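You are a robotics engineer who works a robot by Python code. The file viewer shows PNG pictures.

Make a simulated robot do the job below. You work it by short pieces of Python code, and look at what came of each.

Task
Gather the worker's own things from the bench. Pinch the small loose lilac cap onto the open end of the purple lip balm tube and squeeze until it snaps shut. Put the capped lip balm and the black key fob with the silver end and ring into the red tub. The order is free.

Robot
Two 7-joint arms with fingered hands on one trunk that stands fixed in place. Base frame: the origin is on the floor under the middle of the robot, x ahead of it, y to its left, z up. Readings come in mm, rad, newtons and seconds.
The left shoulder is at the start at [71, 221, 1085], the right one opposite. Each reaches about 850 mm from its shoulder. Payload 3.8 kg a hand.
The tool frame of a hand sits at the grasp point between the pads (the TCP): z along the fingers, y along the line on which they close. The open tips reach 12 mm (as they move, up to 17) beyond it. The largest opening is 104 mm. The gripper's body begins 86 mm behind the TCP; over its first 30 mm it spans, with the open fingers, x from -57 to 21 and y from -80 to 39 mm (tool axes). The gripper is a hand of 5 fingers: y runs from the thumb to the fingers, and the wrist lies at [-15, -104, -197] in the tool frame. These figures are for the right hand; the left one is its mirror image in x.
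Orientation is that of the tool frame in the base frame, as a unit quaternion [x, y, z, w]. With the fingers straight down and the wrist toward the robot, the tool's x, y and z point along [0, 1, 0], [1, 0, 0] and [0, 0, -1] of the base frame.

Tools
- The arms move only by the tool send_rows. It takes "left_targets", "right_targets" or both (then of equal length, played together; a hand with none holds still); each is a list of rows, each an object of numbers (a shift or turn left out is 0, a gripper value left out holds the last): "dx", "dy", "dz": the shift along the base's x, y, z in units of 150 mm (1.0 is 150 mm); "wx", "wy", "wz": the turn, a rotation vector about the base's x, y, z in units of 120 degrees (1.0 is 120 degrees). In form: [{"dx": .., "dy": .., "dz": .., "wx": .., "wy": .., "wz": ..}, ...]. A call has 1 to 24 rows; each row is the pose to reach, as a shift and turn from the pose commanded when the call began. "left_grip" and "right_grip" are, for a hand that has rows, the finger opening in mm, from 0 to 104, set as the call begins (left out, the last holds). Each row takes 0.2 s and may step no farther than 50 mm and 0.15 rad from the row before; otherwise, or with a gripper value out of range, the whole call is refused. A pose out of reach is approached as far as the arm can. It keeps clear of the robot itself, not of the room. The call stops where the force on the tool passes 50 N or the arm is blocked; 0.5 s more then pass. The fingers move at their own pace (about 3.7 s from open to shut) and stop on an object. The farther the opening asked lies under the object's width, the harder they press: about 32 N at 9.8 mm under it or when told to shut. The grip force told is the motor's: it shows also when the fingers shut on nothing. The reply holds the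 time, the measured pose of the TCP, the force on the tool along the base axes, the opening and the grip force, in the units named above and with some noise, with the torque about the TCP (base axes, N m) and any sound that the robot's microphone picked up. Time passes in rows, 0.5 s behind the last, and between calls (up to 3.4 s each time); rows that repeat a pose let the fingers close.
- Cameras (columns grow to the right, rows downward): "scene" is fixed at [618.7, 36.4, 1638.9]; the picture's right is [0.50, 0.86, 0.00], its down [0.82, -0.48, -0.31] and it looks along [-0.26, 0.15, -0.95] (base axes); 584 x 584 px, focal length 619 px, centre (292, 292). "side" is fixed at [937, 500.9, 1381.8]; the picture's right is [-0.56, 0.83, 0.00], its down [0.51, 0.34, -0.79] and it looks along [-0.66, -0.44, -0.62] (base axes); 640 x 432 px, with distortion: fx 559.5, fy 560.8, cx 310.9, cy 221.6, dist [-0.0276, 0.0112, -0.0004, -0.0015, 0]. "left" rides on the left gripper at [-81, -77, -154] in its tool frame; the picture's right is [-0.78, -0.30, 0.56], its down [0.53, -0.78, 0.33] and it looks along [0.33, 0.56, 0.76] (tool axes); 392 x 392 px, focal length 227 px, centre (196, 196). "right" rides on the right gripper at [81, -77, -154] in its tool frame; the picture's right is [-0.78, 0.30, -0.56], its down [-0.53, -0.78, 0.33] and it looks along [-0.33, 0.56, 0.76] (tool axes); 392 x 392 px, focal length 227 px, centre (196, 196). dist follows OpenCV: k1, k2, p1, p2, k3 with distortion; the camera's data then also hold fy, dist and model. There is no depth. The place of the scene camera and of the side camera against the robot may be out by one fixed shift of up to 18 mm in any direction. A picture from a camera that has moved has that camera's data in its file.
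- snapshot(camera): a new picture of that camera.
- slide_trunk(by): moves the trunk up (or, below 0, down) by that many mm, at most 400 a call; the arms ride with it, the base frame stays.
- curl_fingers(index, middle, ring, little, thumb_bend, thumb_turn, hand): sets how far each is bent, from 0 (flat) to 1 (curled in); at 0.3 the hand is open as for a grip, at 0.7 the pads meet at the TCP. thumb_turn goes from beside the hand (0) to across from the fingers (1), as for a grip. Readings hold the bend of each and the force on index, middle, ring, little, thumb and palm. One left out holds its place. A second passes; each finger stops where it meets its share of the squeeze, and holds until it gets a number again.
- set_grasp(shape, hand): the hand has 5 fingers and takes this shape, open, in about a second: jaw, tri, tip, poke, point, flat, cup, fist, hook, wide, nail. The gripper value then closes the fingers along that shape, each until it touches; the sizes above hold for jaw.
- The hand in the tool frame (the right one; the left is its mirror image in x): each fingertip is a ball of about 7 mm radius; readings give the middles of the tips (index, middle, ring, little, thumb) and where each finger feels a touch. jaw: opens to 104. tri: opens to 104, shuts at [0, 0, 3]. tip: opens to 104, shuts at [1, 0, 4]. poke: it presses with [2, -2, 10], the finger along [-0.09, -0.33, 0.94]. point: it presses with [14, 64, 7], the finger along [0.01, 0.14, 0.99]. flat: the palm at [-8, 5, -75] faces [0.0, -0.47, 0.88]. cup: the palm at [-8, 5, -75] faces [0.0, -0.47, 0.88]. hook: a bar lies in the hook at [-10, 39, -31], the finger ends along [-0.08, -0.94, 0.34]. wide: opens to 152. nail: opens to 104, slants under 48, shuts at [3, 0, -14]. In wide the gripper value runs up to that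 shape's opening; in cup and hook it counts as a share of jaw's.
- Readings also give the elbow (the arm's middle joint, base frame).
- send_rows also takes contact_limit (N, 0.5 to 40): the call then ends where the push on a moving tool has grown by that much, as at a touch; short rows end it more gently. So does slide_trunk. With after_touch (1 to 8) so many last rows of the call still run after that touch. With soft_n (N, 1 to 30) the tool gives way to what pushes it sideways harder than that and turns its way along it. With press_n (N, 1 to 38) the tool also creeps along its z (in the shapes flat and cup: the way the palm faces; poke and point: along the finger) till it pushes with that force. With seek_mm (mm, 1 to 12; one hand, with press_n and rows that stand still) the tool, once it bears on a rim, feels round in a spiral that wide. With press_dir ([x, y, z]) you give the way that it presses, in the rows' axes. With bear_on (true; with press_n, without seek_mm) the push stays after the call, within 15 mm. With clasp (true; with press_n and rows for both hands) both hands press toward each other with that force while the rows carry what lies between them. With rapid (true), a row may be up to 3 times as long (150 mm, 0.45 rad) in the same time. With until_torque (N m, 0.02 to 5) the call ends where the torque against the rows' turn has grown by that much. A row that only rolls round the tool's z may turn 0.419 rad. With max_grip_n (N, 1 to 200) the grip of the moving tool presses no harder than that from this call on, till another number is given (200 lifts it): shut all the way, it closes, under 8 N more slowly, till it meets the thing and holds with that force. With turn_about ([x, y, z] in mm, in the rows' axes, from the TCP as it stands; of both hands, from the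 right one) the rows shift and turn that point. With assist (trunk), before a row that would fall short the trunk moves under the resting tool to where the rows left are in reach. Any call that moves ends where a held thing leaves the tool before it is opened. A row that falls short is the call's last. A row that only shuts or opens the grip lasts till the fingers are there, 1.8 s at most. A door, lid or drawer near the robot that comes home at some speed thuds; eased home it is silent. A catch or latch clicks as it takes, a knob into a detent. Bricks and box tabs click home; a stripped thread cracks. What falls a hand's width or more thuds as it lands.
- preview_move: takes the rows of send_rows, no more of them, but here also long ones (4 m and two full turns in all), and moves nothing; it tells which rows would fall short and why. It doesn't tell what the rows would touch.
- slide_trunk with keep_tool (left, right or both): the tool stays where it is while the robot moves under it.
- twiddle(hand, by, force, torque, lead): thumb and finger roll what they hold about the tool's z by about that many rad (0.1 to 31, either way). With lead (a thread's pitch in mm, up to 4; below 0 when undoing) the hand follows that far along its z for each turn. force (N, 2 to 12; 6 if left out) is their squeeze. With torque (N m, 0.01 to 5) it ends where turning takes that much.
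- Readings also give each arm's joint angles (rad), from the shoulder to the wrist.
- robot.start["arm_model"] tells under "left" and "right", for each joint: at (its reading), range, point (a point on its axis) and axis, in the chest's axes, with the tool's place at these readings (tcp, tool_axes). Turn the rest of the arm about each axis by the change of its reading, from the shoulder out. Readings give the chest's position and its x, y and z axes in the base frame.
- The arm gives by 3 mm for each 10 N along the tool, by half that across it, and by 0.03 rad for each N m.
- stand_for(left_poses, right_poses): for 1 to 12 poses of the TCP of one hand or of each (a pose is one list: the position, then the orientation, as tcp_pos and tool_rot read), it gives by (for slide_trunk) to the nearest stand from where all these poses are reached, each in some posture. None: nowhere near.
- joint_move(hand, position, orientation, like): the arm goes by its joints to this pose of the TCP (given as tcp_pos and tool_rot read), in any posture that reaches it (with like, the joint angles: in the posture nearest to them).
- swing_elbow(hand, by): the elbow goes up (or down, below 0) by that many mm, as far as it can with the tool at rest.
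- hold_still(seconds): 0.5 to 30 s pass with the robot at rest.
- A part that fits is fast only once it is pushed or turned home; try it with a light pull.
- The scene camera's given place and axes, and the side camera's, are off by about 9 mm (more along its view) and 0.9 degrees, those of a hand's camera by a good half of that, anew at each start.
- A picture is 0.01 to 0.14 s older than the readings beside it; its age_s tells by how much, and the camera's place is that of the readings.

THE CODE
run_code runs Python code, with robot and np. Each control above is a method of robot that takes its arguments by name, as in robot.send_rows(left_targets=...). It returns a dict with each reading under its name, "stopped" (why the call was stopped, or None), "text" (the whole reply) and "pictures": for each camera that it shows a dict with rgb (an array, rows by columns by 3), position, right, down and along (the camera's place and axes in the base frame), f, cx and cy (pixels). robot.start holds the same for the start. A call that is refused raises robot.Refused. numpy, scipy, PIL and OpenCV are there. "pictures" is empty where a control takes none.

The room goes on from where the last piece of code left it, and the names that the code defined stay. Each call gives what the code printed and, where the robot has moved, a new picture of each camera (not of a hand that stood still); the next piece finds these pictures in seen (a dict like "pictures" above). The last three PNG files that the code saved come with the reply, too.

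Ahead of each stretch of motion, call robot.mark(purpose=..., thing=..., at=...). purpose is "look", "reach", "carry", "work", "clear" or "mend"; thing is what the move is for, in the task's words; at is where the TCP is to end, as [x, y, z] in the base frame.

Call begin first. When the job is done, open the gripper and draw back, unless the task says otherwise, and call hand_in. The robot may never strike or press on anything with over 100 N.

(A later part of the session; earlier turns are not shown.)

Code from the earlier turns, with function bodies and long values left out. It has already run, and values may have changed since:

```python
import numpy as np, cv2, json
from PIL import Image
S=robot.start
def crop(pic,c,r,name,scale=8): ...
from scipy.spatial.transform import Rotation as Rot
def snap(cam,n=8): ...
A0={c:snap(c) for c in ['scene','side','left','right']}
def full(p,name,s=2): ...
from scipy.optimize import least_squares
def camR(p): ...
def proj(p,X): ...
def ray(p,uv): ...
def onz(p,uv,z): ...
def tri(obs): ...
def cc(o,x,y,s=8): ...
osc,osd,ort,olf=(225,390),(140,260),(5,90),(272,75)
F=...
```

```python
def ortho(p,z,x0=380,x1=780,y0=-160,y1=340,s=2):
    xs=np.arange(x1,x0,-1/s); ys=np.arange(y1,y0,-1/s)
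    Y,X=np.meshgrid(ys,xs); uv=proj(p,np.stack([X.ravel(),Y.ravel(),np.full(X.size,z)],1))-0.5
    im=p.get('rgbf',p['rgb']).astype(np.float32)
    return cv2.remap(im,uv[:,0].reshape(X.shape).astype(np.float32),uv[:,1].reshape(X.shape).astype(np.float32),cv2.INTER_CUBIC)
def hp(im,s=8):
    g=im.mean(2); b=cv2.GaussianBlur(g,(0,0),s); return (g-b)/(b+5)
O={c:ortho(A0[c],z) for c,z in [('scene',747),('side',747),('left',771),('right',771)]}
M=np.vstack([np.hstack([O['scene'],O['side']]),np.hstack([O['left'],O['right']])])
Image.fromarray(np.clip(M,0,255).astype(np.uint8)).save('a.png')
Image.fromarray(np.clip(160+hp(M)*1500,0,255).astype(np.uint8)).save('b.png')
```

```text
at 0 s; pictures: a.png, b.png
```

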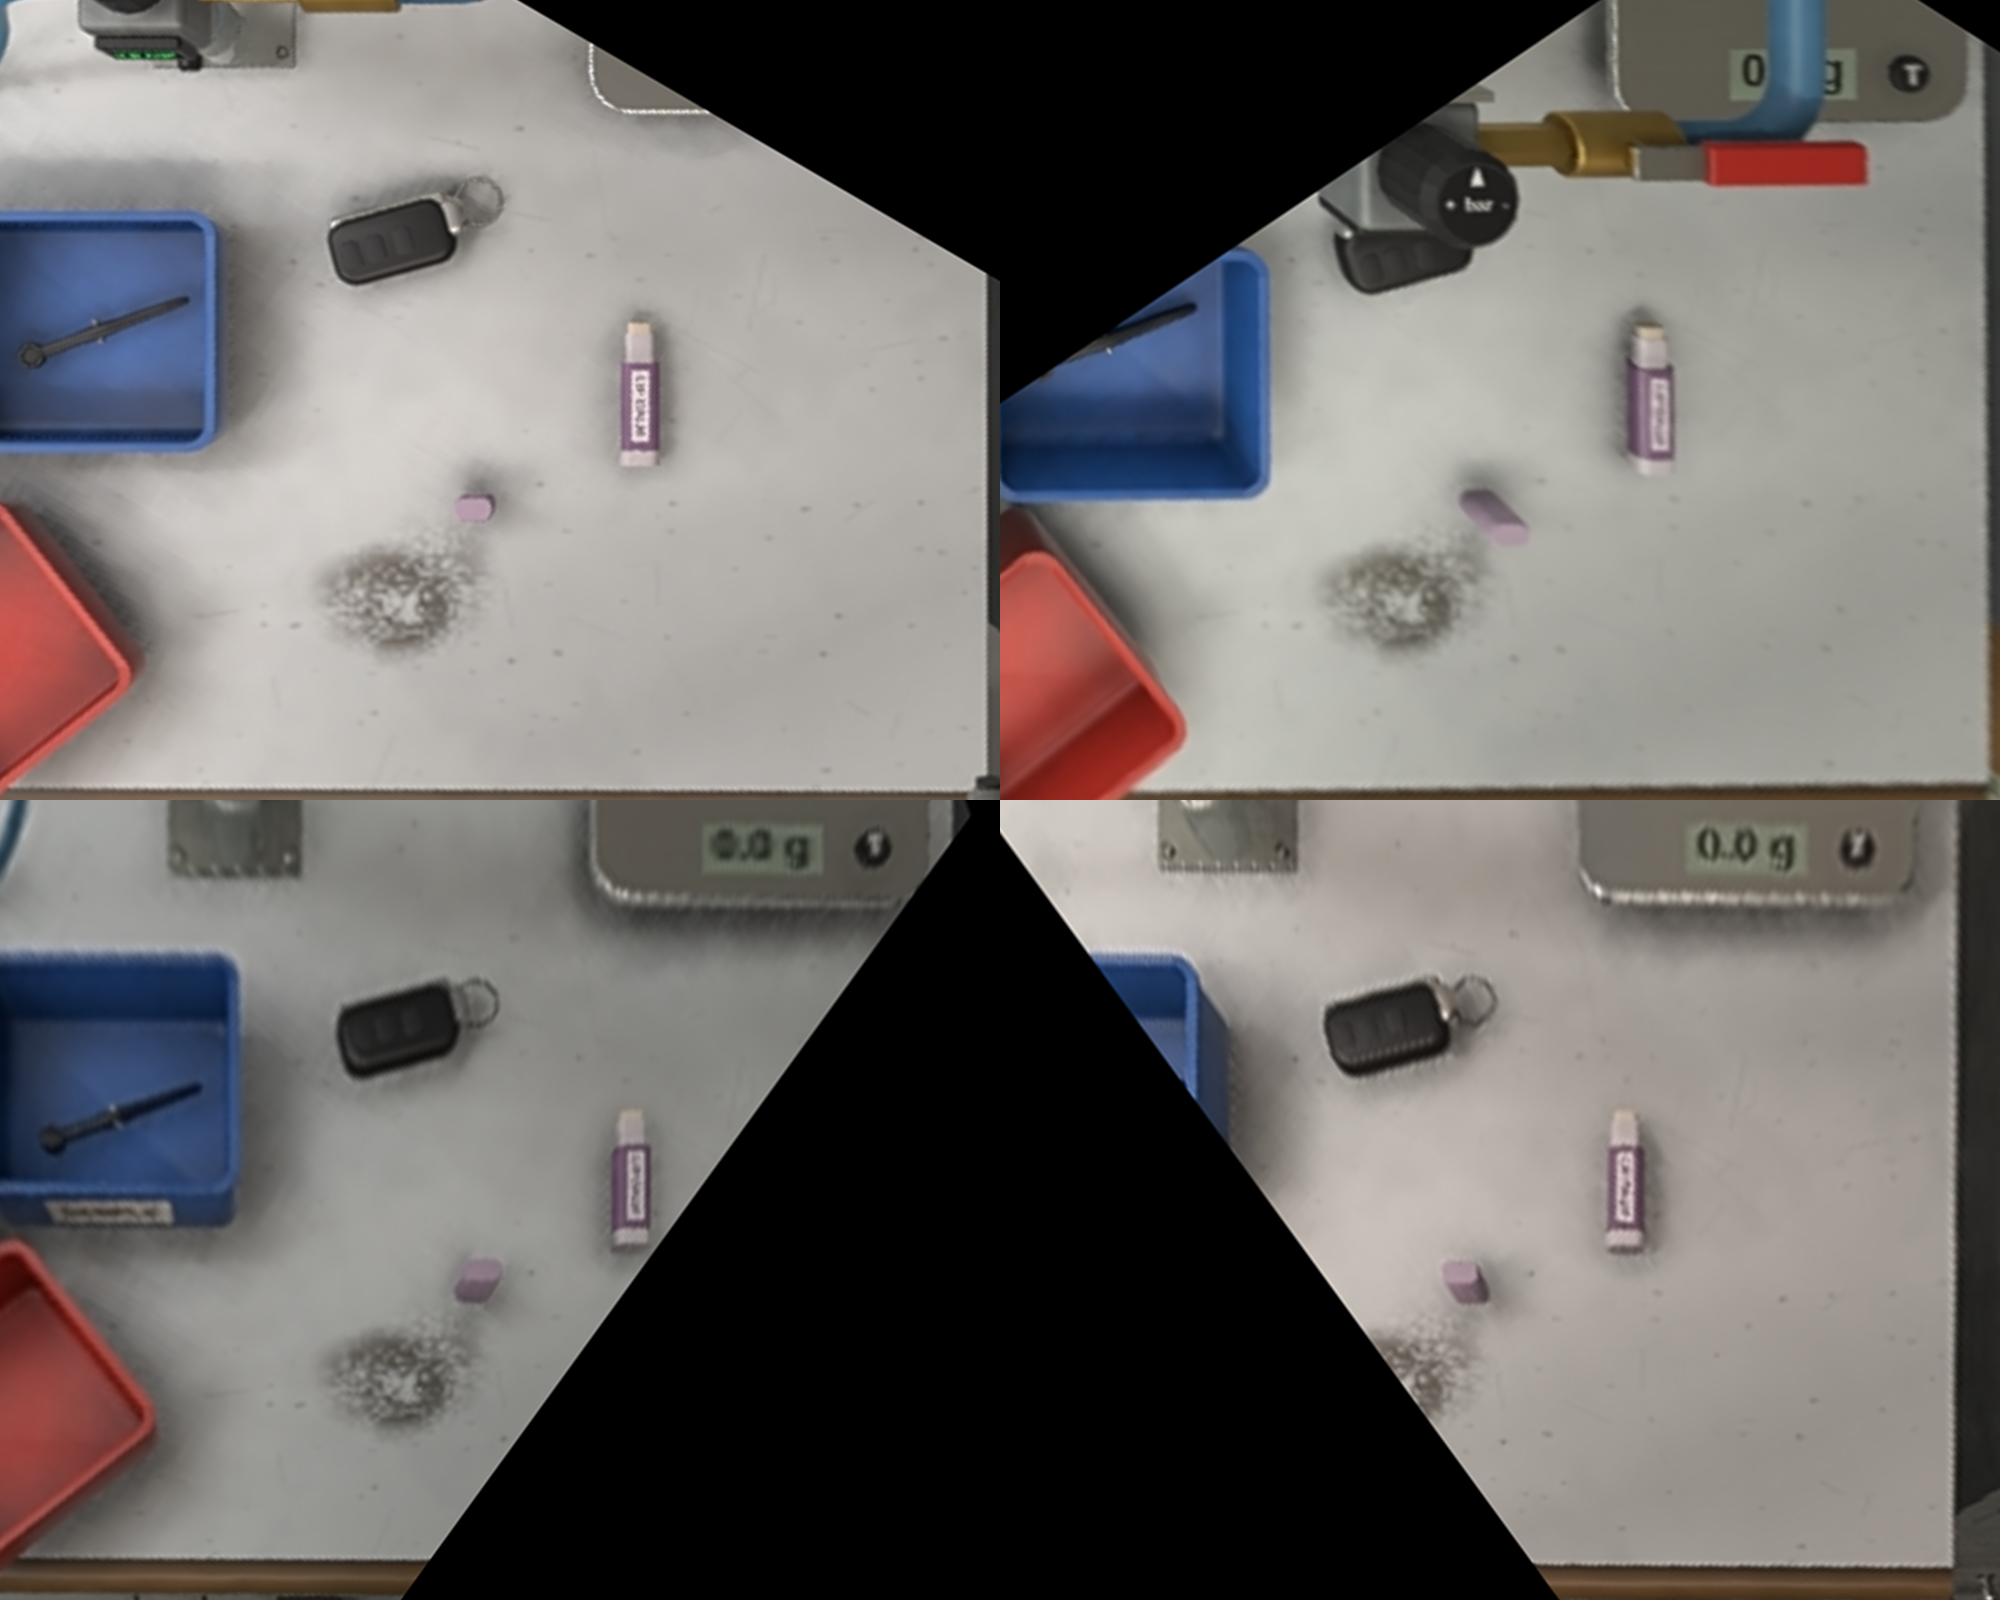

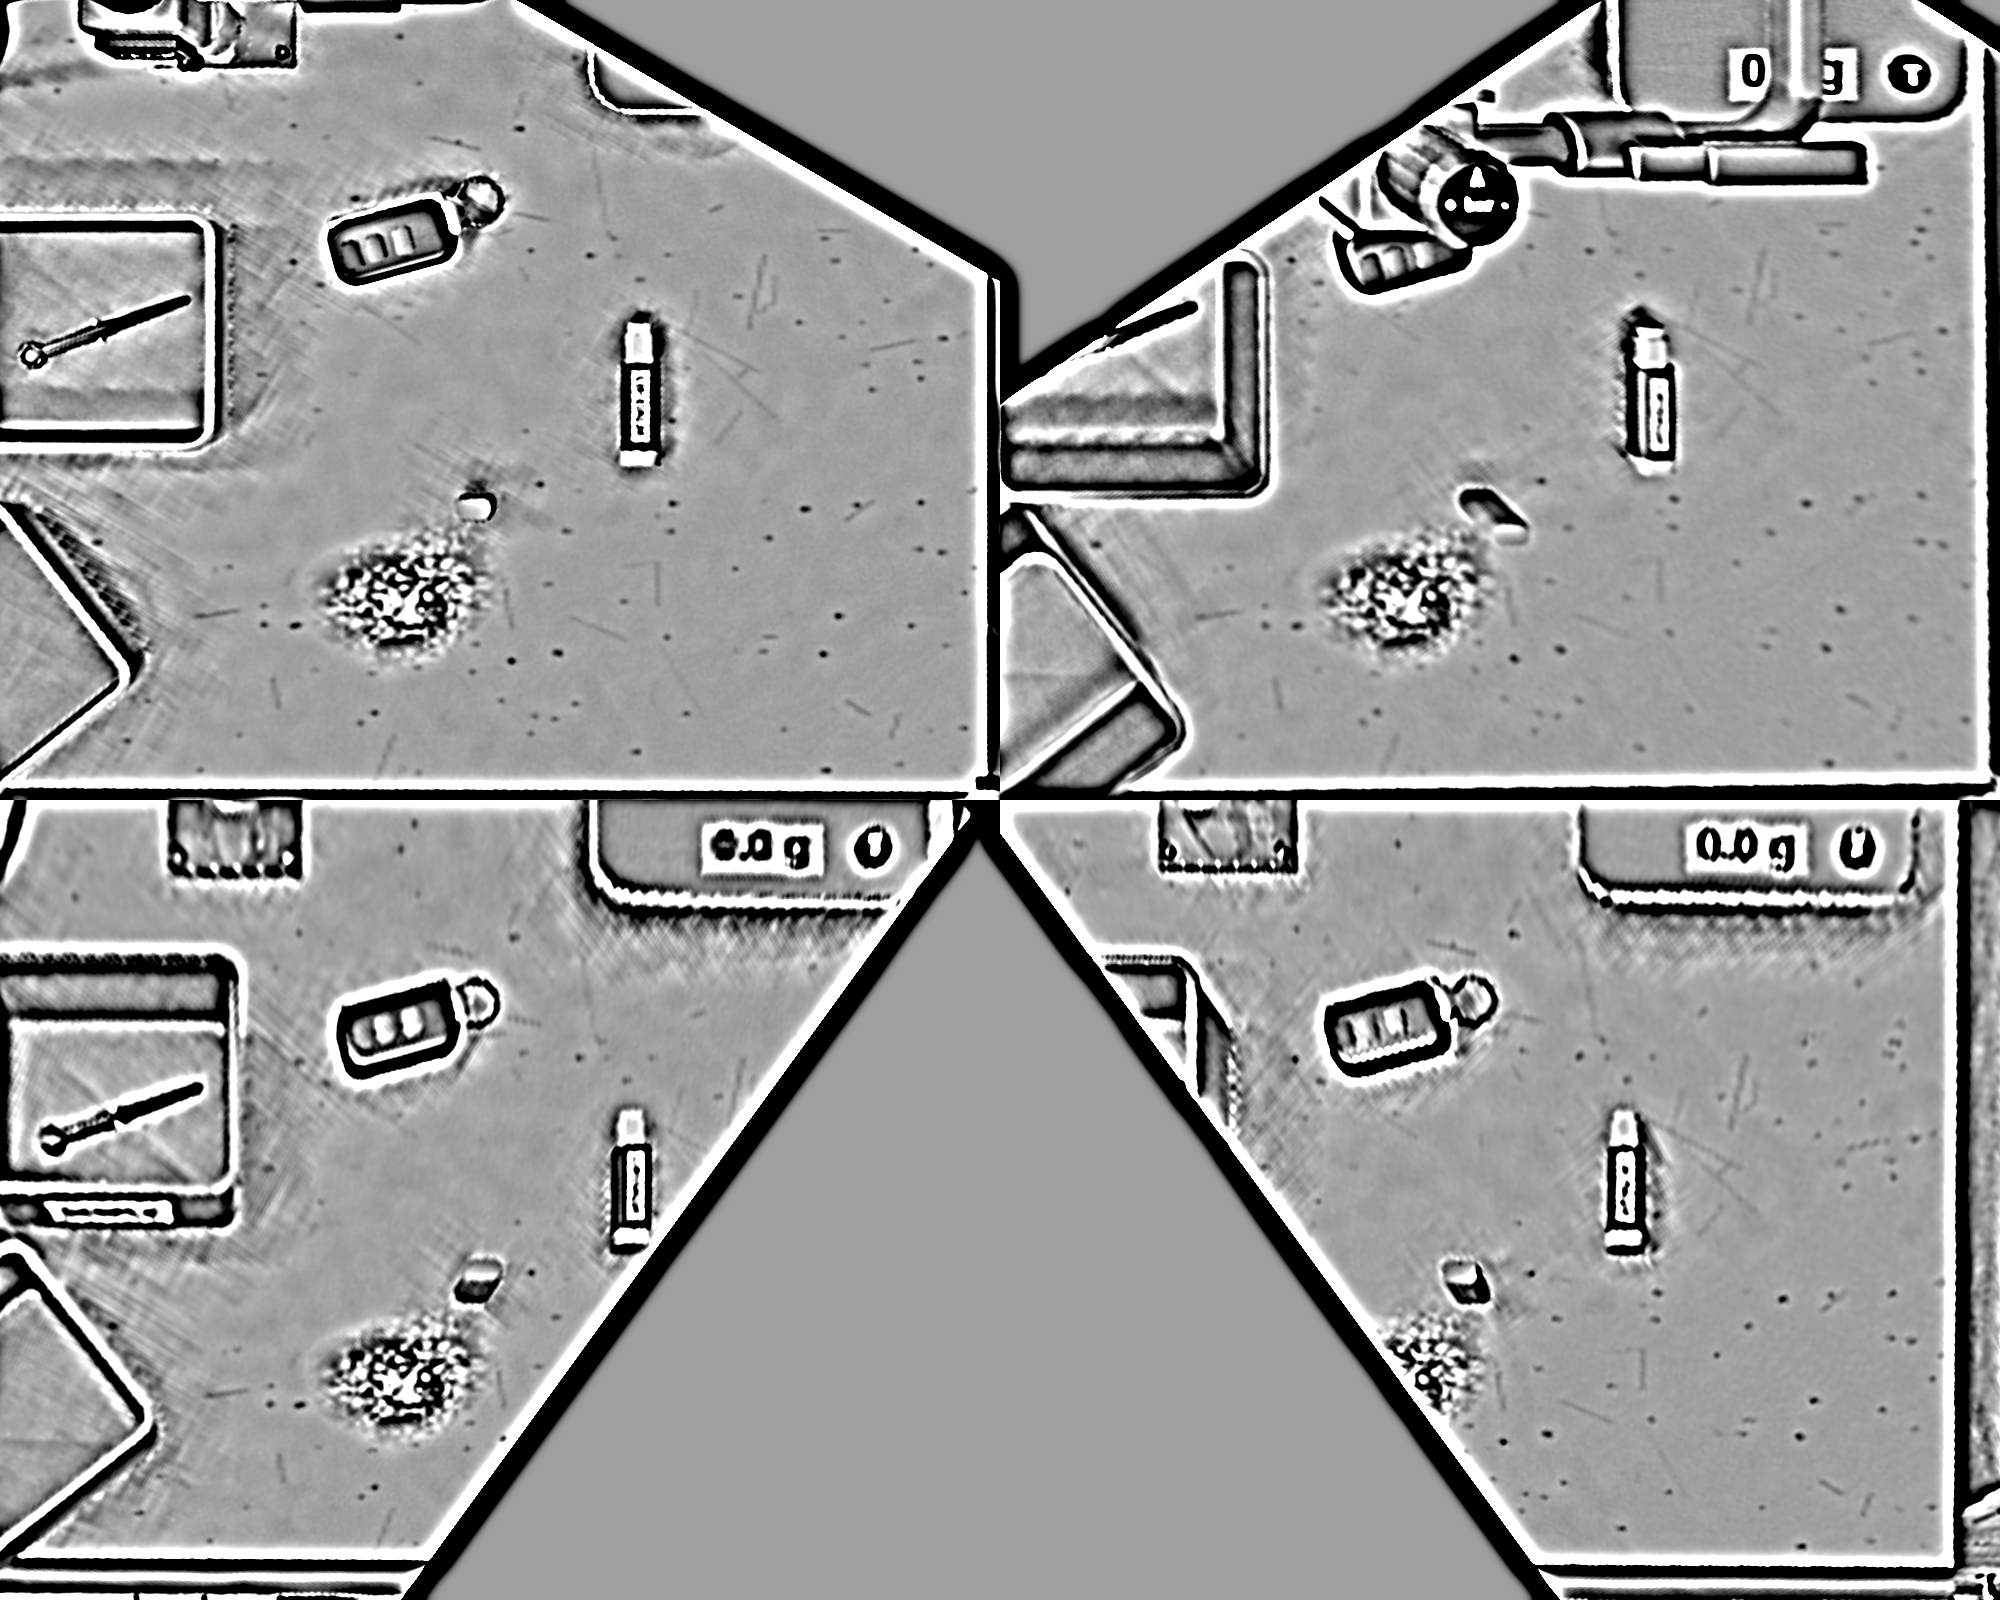

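```python
from scipy import ndimage as ndi
def specks(p,thr=0.012):
    im=p['rgbf']; g=im.mean(2)
    bg=ndi.median_filter(g,9)
    d=ndi.gaussian_filter((bg-g)/bg,0.7)
    sat=(im.max(2)-im.min(2))/im.max(2).clip(1)
    rng=(ndi.maximum_filter(bg,9)-ndi.minimum_filter(bg,9))/bg.clip(1)
    ok=(ndi.maximum_filter(sat,7)<0.2)&(rng<0.07)&(bg>95)
    pk=(d==ndi.maximum_filter(d,5))&(d>thr)&ok
    out=[]
    for y,x in zip(*np.nonzero(pk)):
        if y<3 or x<3 or y>=g.shape[0]-3 or x>=g.shape[1]-3: continue
        w=np.clip(d[y-2:y+3,x-2:x+3]-0.3*d[y,x],0,None); yy,xx=np.mgrid[y-2:y+3,x-2:x+3]
        out.append([(w*xx).sum()/w.sum()+.5,(w*yy).sum()/w.sum()+.5,d[y,x]])
    return np.array(out)
SP={c:specks(A0[c]) for c in A0}
zz=dict(scene=747,side=747,left=771,right=771)
XY={c:np.array([onz(A0[c],u[:2],zz[c])[:2] for u in SP[c]]) for c in A0}
def o2w(u,v): return np.array([780-v/2,340-u/2])
seed={'side':[((540,484),(542,481)),((511,661),(514,659)),((558,653),(560,650)),((295,625),(297,625)),((824,653),(826,648)),((805,509),(806,503)),((583,256),(584,251)),((922,216),(925,209))],
'left':[((540,484),(531,473)),((511,661),(502,638)),((295,625),(300,605)),((375,713),(375,687)),((583,256),(579,257)),((520,128),(514,137)),((399,36),(401,49))],
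'right':[((540,484),(531,473)),((511,661),(503,641)),((824,653),(800,636)),((805,509),(782,498)),((583,256),(579,256)),((520,128),(513,133)),((399,36),(398,43)),((826,770),(801,746))]}
tracks={i:{'scene':SP['scene'][i,:2]} for i in range(len(SP['scene'])) if 385<XY['scene'][i,0]<900 and XY['scene'][i,1]>-150}
for c,s in seed.items():
    a=np.array([o2w(*x[0]) for x in s]); b=np.array([o2w(*x[1]) for x in s])
    H,_=cv2.findHomography(b,a)
    for it in range(2):
        q=cv2.perspectiveTransform(XY[c][None],H)[0]
        m=[]
        for i in tracks:
            dd=np.linalg.norm(q-XY['scene'][i],axis=1); j=dd.argmin()
            if dd[j]<(2 if it==0 else 1.2): m.append((i,j))
        m=np.array(m); H,_=cv2.findHomography(XY[c][m[:,1]],XY['scene'][m[:,0]])
    for i,j in m: tracks[i][c]=SP[c][j,:2]
    print(c,len(SP[c]),len(m))
print(len(tracks))
# off-plane features
def crops(lst,name,r=16,s=10):
    T=[]
    for p,c in lst:
        x0,y0=int(c[0]-r),int(c[1]-r)
        I=np.array(Image.fromarray(p['rgb']).crop((x0,y0,x0+2*r,y0+2*r)).resize((2*r*s,2*r*s),Image.BICUBIC))
        cv2.drawMarker(I,(int((c[0]-x0)*s),int((c[1]-y0)*s)),(0,255,255),cv2.MARKER_CROSS,14,1); T.append(I)
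    n=4
    while len(T)%n: T.append(T[0]*0)
    Image.fromarray(np.vstack([np.hstack(T[i:i+n]) for i in range(0,len(T),n)])).save(name)
F2={'run':dict(scene=(1029/2,696.5/2),left=(567.5/3,591.5/3)),'reset':dict(scene=(1078/2,666/2),left=(525/3,618/3)),
    'T':dict(side=(51.5/2,713.5/2),left=(1116/3,68/3),right=(504/3,447.5/3)),
    'green':dict(scene=(998/2,450/2),side=(1042.5/2,758/2)),
    'knob':dict(scene=(1039/2,1033/2),side=(337/2,799/2),left=(583/3,205/3)),
    'stamp':dict(scene=(84/2,1140/2),side=(110/2,387/2),right=(643/3,701/3))}
crops([(A0[c],uv) for k,v in F2.items() for c,uv in v.items()],'a.png')
```

```text
side 289 56
left 157 28
right 145 52
139
at 0 s; pictures: a.png
```

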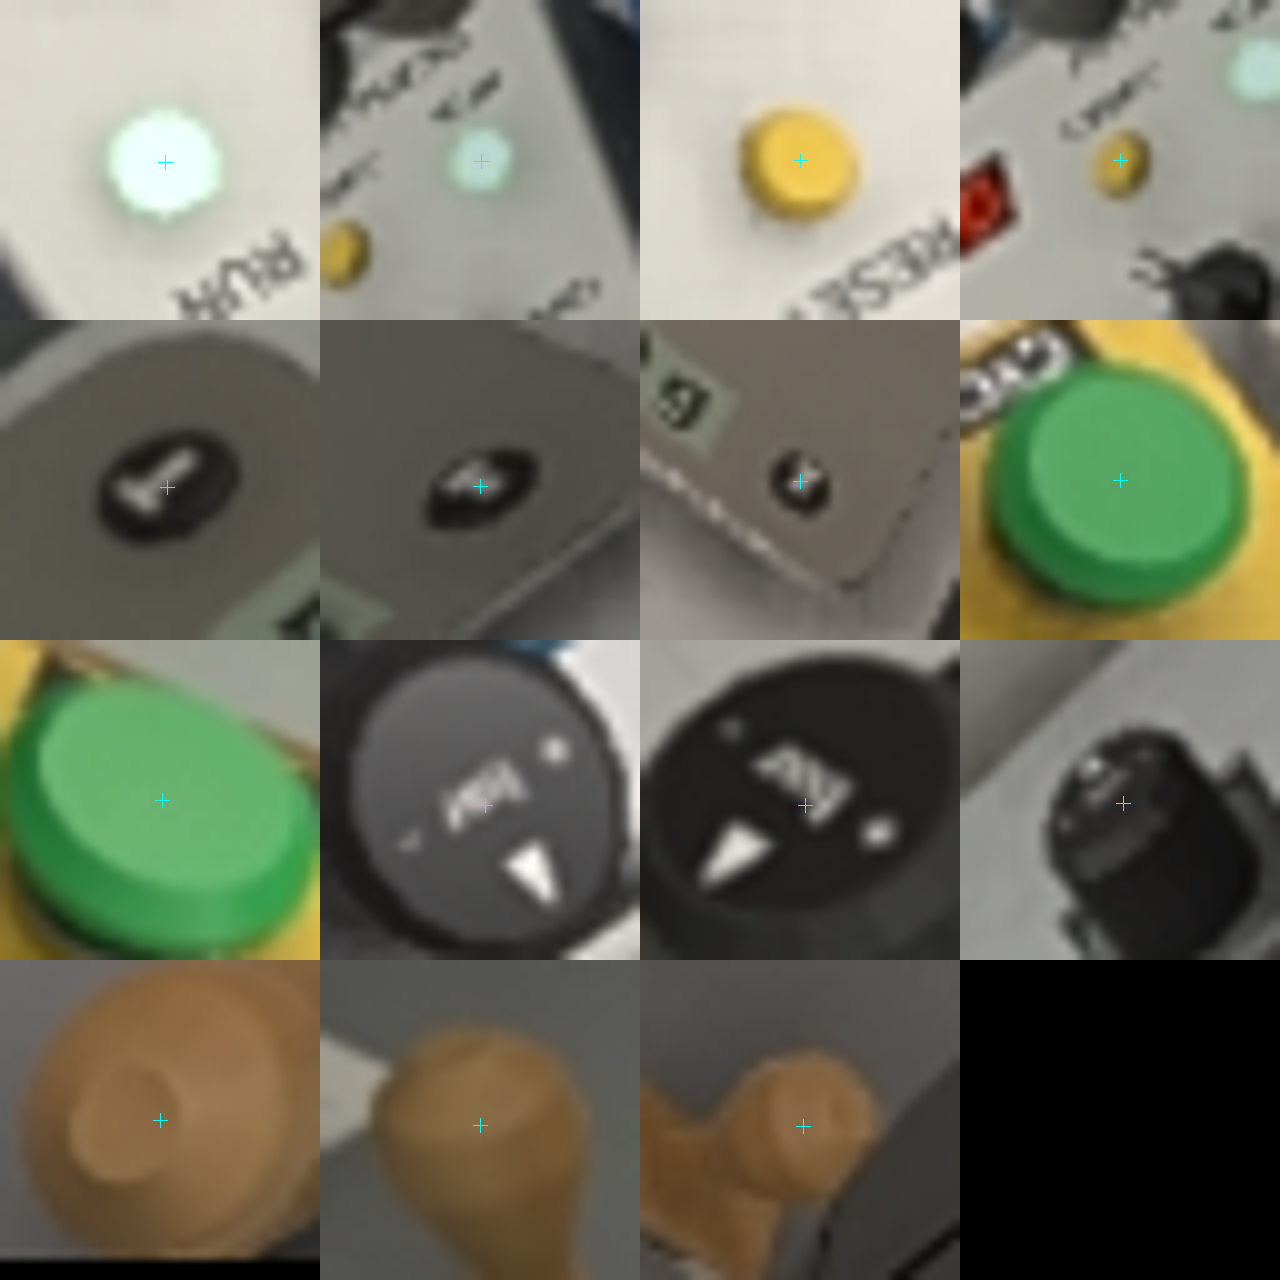

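```python
CAMS=['scene','side','left','right']
VIEWS={c+'0':(c,A0[c]) for c in CAMS}
OBS=[]  # (view, point id, uv, sigma)
for i,t in tracks.items():
    for c,uv in t.items(): OBS.append((c+'0',i,np.array(uv),0.2))
def adj(uv,dx,dy): return np.array(uv)+np.array([dx,dy])/10
FREE={'run':F2['run'],'captop':F['captop'],'label':F['label'],
 'green':dict(scene=adj(F2['green']['scene'],13,-16),side=adj(F2['green']['side'],6,-15)),
 'bar':dict(scene=adj(F2['knob']['scene'],0,-10),side=adj(F2['knob']['side'],0,-22),left=adj(F2['knob']['left'],-17,-15)),
 'plus':dict(scene=adj(F2['knob']['scene'],70,-56),side=adj(F2['knob']['side'],73,27))}
for k,v in FREE.items():
    for c,uv in v.items(): OBS.append((c+'0',k,np.array(uv),0.35))
def corr(p,d,e=None):
    q=dict(p); R=camR(p); q['position']=p['position']+R@d[:3]; R=R@Rot.from_rotvec(d[3:]).as_matrix()
    if e is not None:
        q['position']=q['position']+e[:3]; R=Rot.from_rotvec(e[3:]).as_matrix()@R
    q['right'],q['down'],q['along']=R.T; return q
CAL={c:np.zeros(6) for c in CAMS}; VE={}; ZT=[768.]
PT={i:np.array([*XY['scene'][i]]) for i in tracks}
for k,v in FREE.items(): PT[k]=tri([(A0[c],uv) for c,uv in v.items()])[0]
EXTRA=[]
from scipy.sparse import lil_matrix
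def bundle(zprior=None):
    cnt={}
    for o in OBS: cnt[o[1]]=cnt.get(o[1],0)+1
    ids=[k for k in PT if cnt.get(k,0)>=2]; obs=[o for o in OBS if cnt[o[1]]>=2]
    hv=[v for v in VIEWS if VIEWS[v][0] in('left','right')]
    x0=[CAL[c] for c in CAMS]+[np.array(ZT),np.zeros(3)]+[VE.get(v,np.zeros(6)) for v in hv]+[PT[k] for k in ids]
    off=np.cumsum([0]+[len(a) for a in x0]); x0=np.concatenate(x0)
    byv={v:[o for o in obs if o[0]==v] for v in VIEWS}
    def un(x):
        b=[x[off[i]:off[i+1]] for i in range(len(off)-1)]
        return dict(zip(CAMS,b[:4])),b[4][0],b[5],dict(zip(hv,b[6:6+len(hv)])),dict(zip(ids,b[6+len(hv):]))
    def res(x,show=False):
        cal,z,sh,ve,pt=un(x); r=[]
        for v,(c,p) in VIEWS.items():
            if not byv[v]: continue
            q=corr(p,cal[c],ve.get(v)); X=np.array([pt[o[1]] if len(pt[o[1]])==3 else [*pt[o[1]],z] for o in byv[v]])
            e=(proj(q,X)-np.array([o[2] for o in byv[v]]))
            if show: print(v,len(e),'rms %.2f'%np.sqrt((e**2).mean()))
            e=e/np.array([o[3] for o in byv[v]])[:,None]; e=e/(1+(e/2.5)**2)**.25
            r.append(e.ravel())
        for c in CAMS:
            if c in('scene','side'): r+= [(cal[c][:3]-camR(A0[c]).T@sh)/np.array([4,4,8]),cal[c][3:]/0.009]
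            else: r+=[cal[c][:3]/np.array([2.5,2.5,4.5]),cal[c][3:]/0.005]
        r.append(sh/9)
        for v in hv: r+=[ve[v][:3]/0.3,ve[v][3:]/0.001]
        if zprior: r.append([(z-zprior[0])/zprior[1]])
        for f in EXTRA: r.append(f(cal))
        return np.concatenate(r)
    s=least_squares(res,x0,x_scale='jac',max_nfev=25); res(s.x,True)
    cal,z,sh,ve,pt=un(s.x); CAL.update(cal); ZT[0]=z; VE.update(ve); PT.update(pt)
    sd=np.sqrt(np.diag(np.linalg.inv(s.jac.T@s.jac)))
    for i,c in enumerate(CAMS): print(c,np.round(cal[c][:3],1),np.round(np.degrees(cal[c][3:]),2),'+-',np.round(sd[6*i:6*i+3],1),np.round(np.degrees(sd[6*i+3:6*i+6]),2))
    print('z',z,sd[24],'shift',sh)
    q=corr(A0['scene'],CAL['scene'])
    for i in tracks:
        if i not in ids: PT[i]=onz(q,tracks[i]['scene'],z)[:2]
np.set_printoptions(suppress=True,precision=3,linewidth=150)
import time;t=time.time();bundle();print(time.time()-t)
for k in FREE: print(k,PT[k])
C={c:corr(A0[c],CAL[c],VE.get(c+'0')) for c in CAMS}
print('stamp',tri([(C[c],uv) for c,uv in F2['stamp'].items()]))
G={'tubA':dict(scene=(797/2,455/2),side=(897/2,625/2),left=(755/3,906/3)),'tubB':dict(scene=(930/2,505/2),side=(944/2,750/2),left=(615/3,814/3)),
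'tubC':dict(scene=(878/2,652/2),side=(752/2,766/2),left=(693/3,649/3)),'tubD':dict(scene=(739/2,598/2),side=(728/2,638/2),left=(840/3,709/3)),
'valveEnd':dict(side=(126/2,686/2),left=(820/3,45/3),right=(420/3,170/3)),'cab':dict(scene=(140/2,916/2),side=(278/2,408/2),right=(473/3,825/3)),
'blueNR':dict(scene=(783/2,764/2),side=(597/2,725/2),left=(808/3,530/3)),'blueFR':dict(scene=(867/2,893/2),left=(736/3,427/3),right=(73/3,209/3))}
for k,v in G.items(): print(k,tri([(C[c],uv) for c,uv in v.items()]))
```

```text
scene0 79 rms 0.08
side0 61 rms 0.09
left0 32 rms 0.12
right0 54 rms 0.10
scene [-3.6  9.9  8.4] [-0.05  0.69 -0.08] +- [3.3 3.4 4.7] [0.12 0.16 0.17]
side [-10.9   4.6   8.1] [0.09 0.3  0.51] +- [2.9 4.3 6.3] [0.06 0.15 0.11]
left [-1.7  1.9 -0.6] [-0.01  0.03 -0.15] +- [2.  2.  2.9] [0.15 0.15 0.15]
right [1.5 0.3 2.9] [-0.02  0.26 -0.34] +- [2.1 2.  2.8] [0.14 0.14 0.15]
z 757.0661640346682 5.200509853602588 shift [ 4.437 -7.707 -6.818]
1.755521297454834
run [622.377 386.114 820.658]
captop [540.293 102.228 780.74 ]
label [588.539  22.732 768.556]
green [466.58  474.641 825.552]
bar [766.661 225.879 954.56 ]
plus [766.8   234.863 954.782]
stamp (array([ 559.29 , -245.774,  868.98 ]), [array([ 1.2, -0.9]), array([-0.4,  0.2]), array([0.5, 0.3])])
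tubA (array([390.058, 355.534, 797.176]), [array([-1.5, -0.1]), array([0.2, 0.4]), array([-1.1, -0.4])])
tubB (array([471.092, 420.098, 795.178]), [array([-0.3, -0.5]), array([-0.1,  0.4]), array([-0.1, -0.3])])
tubC (array([544.085, 325.292, 793.613]), [array([0.1, 0.4]), array([ 1. , -0.2]), array([ 0.3, -0.3])])
tubD (array([462.612, 261.721, 796.201]), [array([0. , 0.5]), array([ 0.1, -0.2]), array([-0.1,  0.2])])
valveEnd (array([766.737,  68.564, 924.152]), [array([-0.6, -0.3]), array([-0.7, -0.4]), array([-0.5,  0.8])])
cab (array([ 450.368, -187.766,  804.795]), [array([-0.4,  0.2]), array([0.7, 0.2]), array([ 0.4, -0.3])])
blueNR (array([573.782, 225.236, 794.299]), [array([-0.7, -1.4]), array([-2. ,  0.5]), array([-0.9,  0.4])])
blueFR (array([675.441, 225.507, 797.336]), [array([0.3, 0.5]), array([ 0.4, -0.2]), array([-0.8, -0.3])])
at 0 s; pictures: none, as the robot has not moved
```

```python
AM=S['arm_model']
def fk(h,q,ch):
    m=AM[h]; R=np.eye(3); t=np.zeros(3); pts=[]
    for i in range(7):
        p=np.array(m['point'][i]); pts.append(R@p+t)
        Ri=Rot.from_rotvec(np.array(m['axis'][i])*(q[i]-m['at'][i])).as_matrix()
        t=t+R@(p-Ri@p); R=R@Ri
    Rc=np.array(ch[1]).T; pc=np.array(ch[0])
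    return Rc@(R@np.array(m['tcp'])+t)+pc, Rc@R@np.array(m['tool_axes']).T, np.array(pts)@Rc.T+pc
CH=(S['chest position'],S['chest axes'])
print(fk('left',S['left_joint angles'],CH))
R0=np.array([[0,1,0],[1,0,0],[0,0,-1.]]).T
def rz(a): return Rot.from_euler('z',a,degrees=True).as_matrix()
def rx(a): return Rot.from_euler('x',a,degrees=True).as_matrix()
def ry(a): return Rot.from_euler('y',a,degrees=True).as_matrix()
def ik(h,p,R,q0,ch):
    rg=np.array(AM[h]['range']); q0=np.clip(q0,rg[:,0]+1e-3,rg[:,1]-1e-3)
    def f(q):
        a,B,_=fk(h,q,ch); return np.r_[a-p,200*Rot.from_matrix(B@R.T).as_rotvec(),0.5*(q-q0)]
    s=least_squares(f,q0,bounds=(rg[:,0],rg[:,1])); return s.x,np.linalg.norm(s.fun[:6])
def pose(p,R): return [*map(float,p),*map(float,Rot.from_matrix(R).as_quat())]
tests={'L fob':('left',[668,140,772],rz(15)@R0),'R fob':('right',[668,140,772],rz(15)@R0),'L tube+90':('left',[585,23,772],rz(90)@R0),'R tube-90':('right',[585,23,772],rz(-90)@R0),
'R tube+90':('right',[580,23,772],rz(90)@R0),'L tube-90':('left',[580,23,772],rz(-90)@R0),'R cap':('right',[540,102,778],R0),'L cap':('left',[540,102,778],R0),'L tub':('left',[467,340,785],R0),'R tub':('right',[467,340,785],rz(40)@R0)}
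for k,(h,p,R) in tests.items():
    q,e=ik(h,np.array(p),R,np.array(S[h+'_joint angles']),CH)
    print(k,np.round(q,2),round(e,1),robot.stand_for(**{h+'_poses':[pose(p,R)]})['text'])
```

```text
(array([ 421.807,  286.438, 1037.178]), array([[ 0.001,  1.   , -0.   ],
       [ 1.   , -0.001,  0.   ],
       [ 0.   , -0.   , -1.   ]]), array([[  70.226,  152.6  , 1084.796],
       [  70.226,  221.6  , 1084.789],
       [  99.725,  295.2  , 1047.505],
       [ 191.045,  467.595,  979.765],
       [ 246.978,  427.004, 1064.115],
       [ 317.419,  301.451, 1234.491],
       [ 350.494,  301.436, 1190.599]]))
L fob [ 1.02  0.34 -0.74  1.39  0.25 -1.41  0.86] 0.0 by: -100.0
R fob [ 1.5  -0.2  -1.43  0.67  0.81 -0.97  0.77] 0.0 by: -100.0
L tube+90 [ 1.18 -0.4  -0.44  0.67 -0.43 -2.01  1.99] 9.9 by: -100.0
R tube-90 [ 1.52 -0.39 -1.43  0.39  0.79 -1.89  2.31] 0.0 by: -100.0
R tube+90 [ 1.25  0.26 -1.    1.13  1.44 -1.27 -0.93] 0.0 by: -100.0
L tube-90 [ 1.04  0.19 -0.59  1.2   1.13 -1.52 -1.04] 0.0 by: -100.0
R cap [ 1.45  0.13 -1.53  1.52  0.6  -1.45  1.43] 0.0 by: 0.0
L cap [ 0.77  0.52 -0.74  1.96  0.31 -1.52  0.82] 0.0 by: 0.0
L tub [ 0.01  0.81  0.2   2.19  0.69 -1.31  0.33] 0.0 by: 0.0
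R tub [ 1.47 -0.4  -1.57  1.01  0.77 -1.    0.87] 15.6 by: None
at 0 s; pictures: scene, side
```

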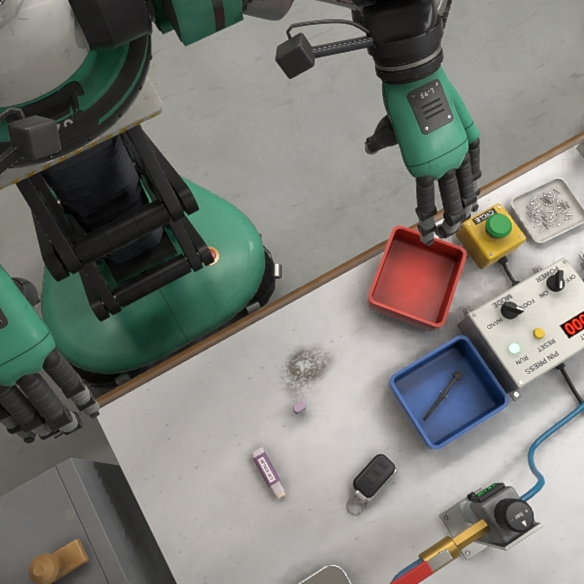

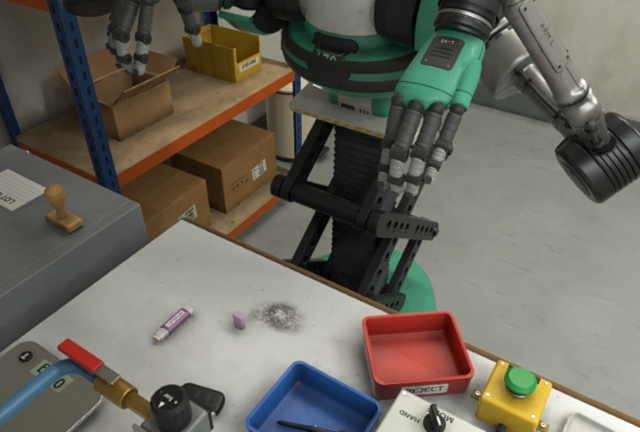

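```python
from scipy.spatial.transform import Slerp
CMD={h:[np.array(S[h+'_tcp_pos'],float),R0.copy()] for h in('left','right')}
def row(p,R,p0,Rr):
    d=(np.array(p)-p0)/150; w=Rot.from_matrix(R@Rr.T).as_rotvec()/np.radians(120)
    return dict(dx=float(d[0]),dy=float(d[1]),dz=float(d[2]),wx=float(w[0]),wy=float(w[1]),wz=float(w[2]))
def prev(**kw):
    return robot.preview_move(**{h+'_targets':[row(p,R,*CMD[h]) for p,R in v] for h,v in kw.items()})['text']
for k,(h,p,R) in tests.items():
    print(k,prev(**{h:[(np.array(p)+[0,0,80],R),(p,R)]}))
for yaw in (90,100,110,120):
    print(yaw,robot.stand_for(left_poses=[pose([585,23,772],rz(yaw)@R0),pose([585,23,820],rz(yaw)@R0)])['text'])
```

```text
L fob every row is in reach
left fingertips at the last pose, as now bent (base frame): [[724.0, 150.0, 770.0], [721.0, 167.0, 769.0], [717.0, 183.0, 773.0], [710.0, 197.0, 792.0], [610.0, 125.0, 771.0]]
R fob every row is in reach
right fingertips at the last pose, as now bent (base frame): [[721.0, 161.0, 770.0], [727.0, 145.0, 769.0], [731.0, 128.0, 773.0], [733.0, 113.0, 792.0], [610.0, 125.0, 771.0]]
L tube+90 every row is in reach
left fingertips at the last pose, as now bent (base frame): [[590.0, 82.0, 770.0], [573.0, 83.0, 769.0], [556.0, 84.0, 773.0], [541.0, 81.0, 792.0], [584.0, -35.0, 771.0]]
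R tube-90 every row is in reach
right fingertips at the last pose, as now bent (base frame): [[590.0, -35.0, 770.0], [573.0, -36.0, 769.0], [556.0, -36.0, 773.0], [541.0, -34.0, 792.0], [584.0, 82.0, 771.0]]
R tube+90 every row is in reach
right fingertips at the last pose, as now bent (base frame): [[573.0, 81.0, 770.0], [590.0, 82.0, 769.0], [607.0, 82.0, 773.0], [622.0, 80.0, 792.0], [579.0, -36.0, 771.0]]
L tube-90 every row is in reach
left fingertips at the last pose, as now bent (base frame): [[573.0, -34.0, 770.0], [590.0, -35.0, 769.0], [607.0, -36.0, 773.0], [622.0, -33.0, 792.0], [579.0, 83.0, 771.0]]
R cap every row is in reach
right fingertips at the last pose, as now bent (base frame): [[597.0, 108.0, 776.0], [598.0, 91.0, 775.0], [598.0, 74.0, 779.0], [596.0, 59.0, 798.0], [480.0, 102.0, 777.0]]
L cap every row is in reach
left fingertips at the last pose, as now bent (base frame): [[597.0, 97.0, 776.0], [598.0, 114.0, 775.0], [599.0, 131.0, 779.0], [596.0, 146.0, 798.0], [480.0, 103.0, 777.0]]
L tub every row is in reach
left fingertips at the last pose, as now bent (base frame): [[524.0, 335.0, 783.0], [525.0, 352.0, 782.0], [526.0, 369.0, 786.0], [523.0, 384.0, 805.0], [407.0, 341.0, 784.0]]
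R tub right hand would fall short: row 1, 2 (row 1: the arm would meet the other arm; short by 38.0 mm and 0.052 rad; no clear posture reaches the last pose from here; it does with the tool turned by [0.262, -0.017, 0.0] rad about the base axes; with assist the robot looks for a place from which the rows are in reach)
right fingertips at the last pose, as now bent (base frame): [[507.0, 382.0, 783.0], [518.0, 370.0, 782.0], [529.0, 357.0, 786.0], [537.0, 344.0, 805.0], [421.0, 302.0, 784.0]]
90 by: -100.0
100 by: -100.0
110 by: -100.0
120 by: -100.0
at 0 s; pictures: scene, side
```

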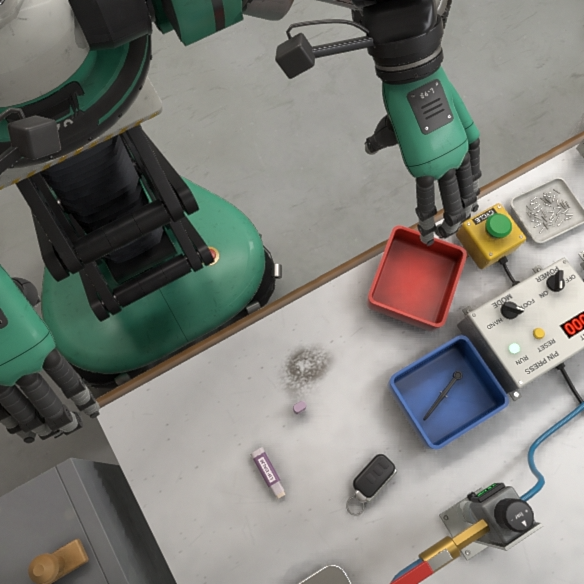

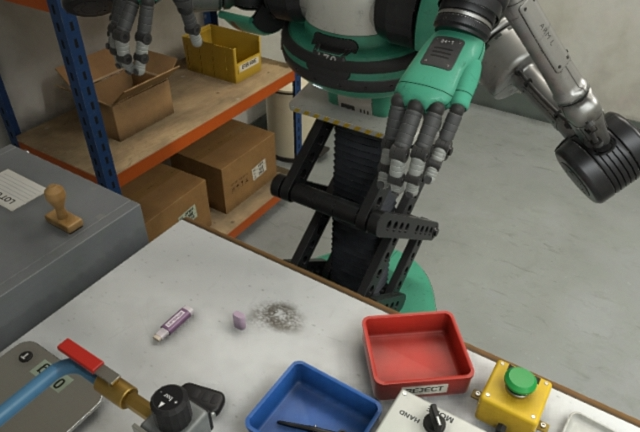

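```python
def og(p,z,x0,x1,y0,y1,s=4,step=20):
    I=np.clip(ortho(p,z,x0,x1,y0,y1,s),0,255).astype(np.uint8).copy()
    for x in range(int(np.ceil(x0/step)*step),int(x1),step):
        v=int((x1-x)*s); cv2.line(I,(0,v),(12,v),(0,255,255),1); cv2.putText(I,str(x),(14,v+4),0,0.4,(0,255,255),1)
        for y in range(int(np.ceil(y0/step)*step),int(y1),step): cv2.drawMarker(I,(int((y1-y)*s),v),(0,255,255),cv2.MARKER_CROSS,5,1)
    for y in range(int(np.ceil(y0/step)*step),int(y1),step):
        u=int((y1-y)*s); cv2.putText(I,str(y),(u-12,14),0,0.4,(0,255,255),1)
    return I
Image.fromarray(np.hstack([og(C['scene'],796,370,570,240,440),og(C['left'],760,370,570,240,440)])).save('a.png')
Image.fromarray(np.hstack([og(C[c],768,620,720,75,185,5,10) for c in('scene','left','right')])).save('b.png')
```

```text
at 0 s; pictures: a.png, b.png
```

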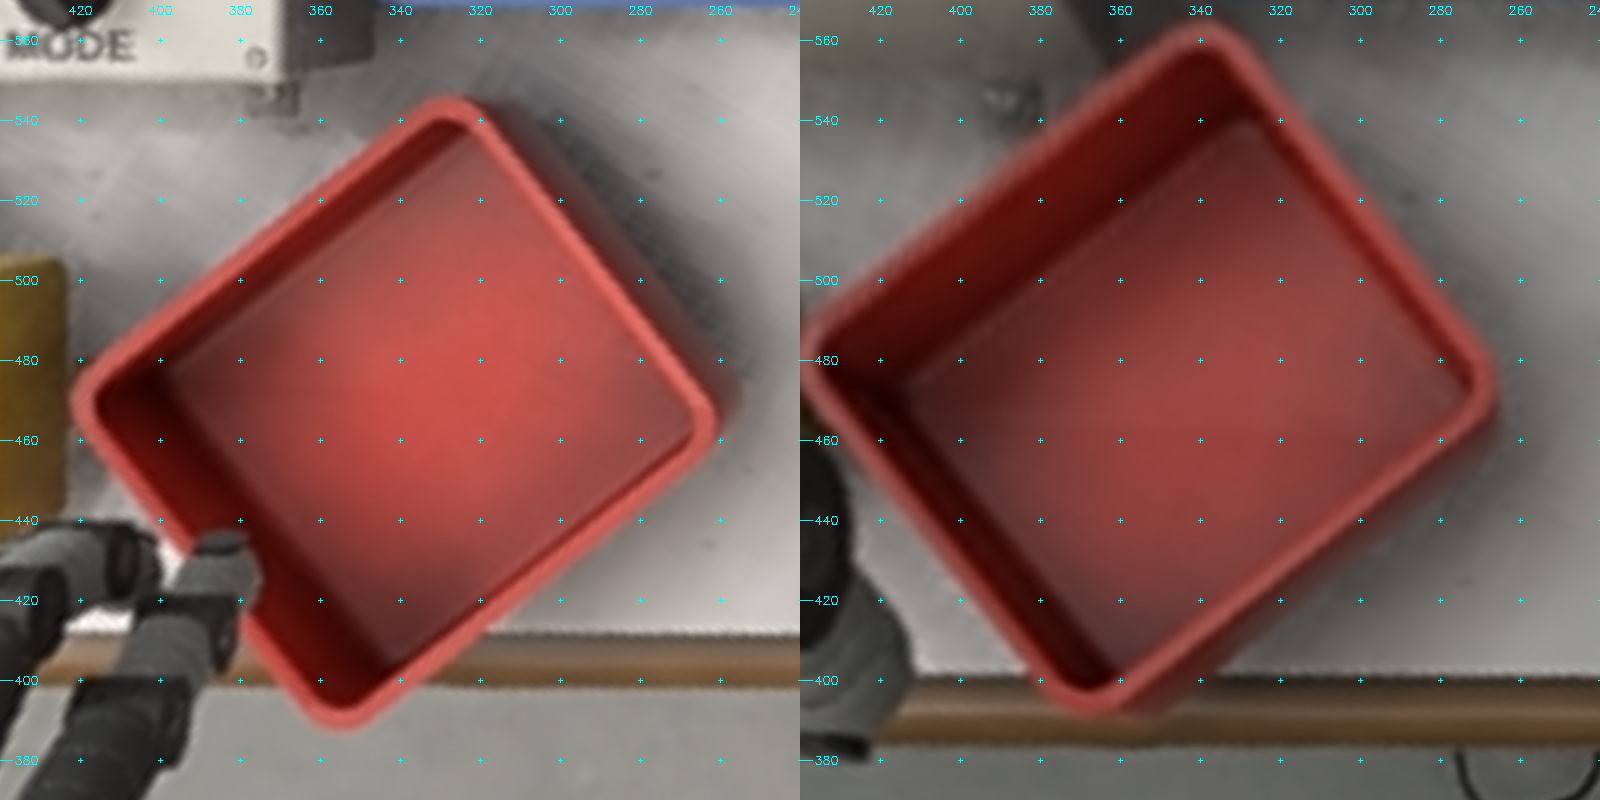

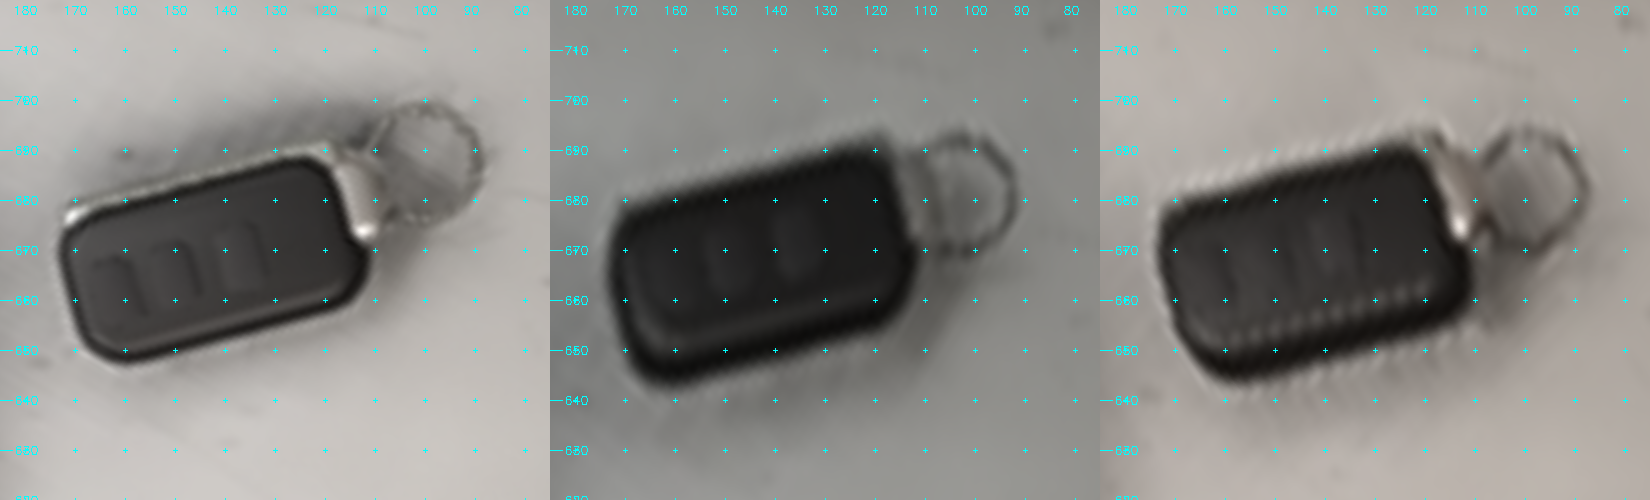

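```python
from scipy.interpolate import PchipInterpolator
LAST=[S]
def meas(h,r=None):
    r=r or LAST[0]; return np.array(r[h+'_tcp_pos'],float),Rot.from_quat(r[h+'_tool_rot']).as_matrix()
def rep(r,hs=('left','right')):
    LAST[0]=r; print('t',r['t'],'stopped',r['stopped'])
    for h in hs:
        print(h,*[f"{k}={r[h+'_'+k]}" for k in('tcp_pos','tool_rot','contact_force','ft_torque','grip_width','gripper_force','finger forces','bend','fingertips','joint angles','elbow')],sep='\n   ')
    print({k:v for k,v in r.items() if k not in S and k!='pictures'},r['chest position'])
def sync(h): CMD[h]=list(meas(h))
def path(h,wps,n=None,vmax=40,wmax=0.125):
    ps=np.array([CMD[h][0]]+[np.array(w[0],float) for w in wps]); Rs=Rot.from_matrix([CMD[h][1]]+[w[1] for w in wps])
    seg=np.maximum(np.linalg.norm(np.diff(ps,axis=0),axis=1)/vmax,(Rs[1:]*Rs[:-1].inv()).magnitude()/wmax)+1e-6
    u=np.r_[0,np.cumsum(seg)]; f=PchipInterpolator(u,ps); g=Slerp(u,Rs)
    if n is None: n=int(min(24,max(2,np.ceil(u[-1]+3))))
    v=np.minimum(1,np.minimum(np.arange(1,n+1),np.arange(n,0,-1))/3.5); s=np.clip(np.cumsum(v)/v.sum(),0,1)*u[-1]
    return [(f(a),g(a).as_matrix()) for a in s]
def send(show=True,**kw):
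    a={}; hs=[h for h in('left','right') if h in kw]; ends={}
    for h in hs:
        v=kw.pop(h); a[h+'_targets']=[row(p,R,*CMD[h]) for p,R in v]; ends[h]=v[-1]
    r=robot.send_rows(**a,**kw); LAST[0]=r
    for h in hs:
        if r['stopped'] or 'press_n' in kw or 'soft_n' in kw: sync(h)
        else: CMD[h]=[np.array(ends[h][0],float),ends[h][1].copy()]
    if show: rep(r,hs)
    for h in hs:
        p,R=meas(h); print(h,'err',p-ends[h][0],np.degrees(Rot.from_matrix(R@ends[h][1].T).as_rotvec()))
    return r
Rf=rz(15.5)@R0
fob=np.array([669.5,142,0]); pf=fob-Rf[:,0]*5
robot.mark(purpose='reach',thing='black key fob',at=[float(pf[0]),float(pf[1]),773.])
r=robot.slide_trunk(by=-100); rep(r); print(r['chest axes'])
r=robot.set_grasp(shape='tri',hand='left'); rep(r,['left'])
sync('left');sync('right')
pl=path('left',[([pf[0]-12,pf[1]+3,830],Rf)])
print(prev(left=pl))
```

```text
t 1.8 stopped None
left
   tcp_pos=[421.6, 286.8, 938.5]
   tool_rot=[0.707, 0.707, 0.002, -0.001]
   contact_force=[0.1, 1.3, 0.7]
   ft_torque=[-0.05, 0.01, 0.02]
   grip_width=103.6
   gripper_force=0.0
   finger forces=[0.1, 0.0, 0.1, 0.0, 0.0, 0.1]
   bend=[0.3, 0.3, 0.3, 0.3, 0.3, 0.97]
   fingertips=[[-5.9, 57.9, 3.4], [11.8, 58.9, 3.4], [27.9, 60.3, 0.1], [42.3, 56.9, -19.3], [-0.3, -58.9, 2.4]]
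   joint angles=[0.993, 1.239, 0.197, 2.417, 1.454, -1.92, 0.784]
   elbow=[195.3, 498.6, 903.8]
right
   tcp_pos=[419.5, -92.0, 981.8]
   tool_rot=[0.707, 0.707, 0.003, 0.002]
   contact_force=[-0.5, 0.4, -0.6]
   ft_torque=[0.0, -0.04, 0.0]
   grip_width=103.6
   gripper_force=0.2
   finger forces=[0.0, 0.0, 0.0, 0.1, 0.1, 0.0]
   bend=[0.3, 0.3, 0.3, 0.3, 0.3, 0.97]
   fingertips=[[5.9, 57.9, 3.4], [-11.4, 58.5, 4.2], [-28.2, 58.4, 0.1], [-42.5, 56.5, -19.1], [0.3, -59.0, 2.4]]
   joint angles=[2.155, 0.726, -0.951, 2.281, 1.499, -2.012, 1.433]
   elbow=[344.7, -396.7, 1025.2]
{} [79.5, -0.3, 977.7]
[[0.926, 0.0, -0.3775], [0.0, 1.0, 0.0], [0.3775, 0.0, 0.926]]
t 2.6 stopped None
left
   tcp_pos=[423.9, 286.1, 937.5]
   tool_rot=[0.707, 0.707, 0.001, -0.001]
   contact_force=[-0.4, -0.5, -0.1]
   ft_torque=[0.0, -0.02, -0.02]
   grip_width=102.0
   gripper_force=0.0
   finger forces=[0.0, 0.1, 0.1, 0.0, 0.1, 0.1]
   bend=[0.31, 0.3, 0.94, 0.92, 0.3, 0.97]
   fingertips=[[-8.4, 58.2, 3.2], [9.7, 58.8, 3.8], [25.0, -7.1, -52.6], [35.9, -9.1, -54.9], [-0.3, -58.9, 2.4]]
   joint angles=[0.99, 1.236, 0.197, 2.417, 1.45, -1.92, 0.782]
   elbow=[192.8, 499.8, 904.3]
{} [79.9, -0.2, 976.8]
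every row is in reach
left fingertips at the last pose, as now bent (base frame): [[716.0, 147.0, 827.0], [712.0, 165.0, 826.0], [644.0, 163.0, 883.0], [639.0, 173.0, 885.0], [601.0, 124.0, 828.0]]
at 3 s; pictures: scene, right, left, side
```

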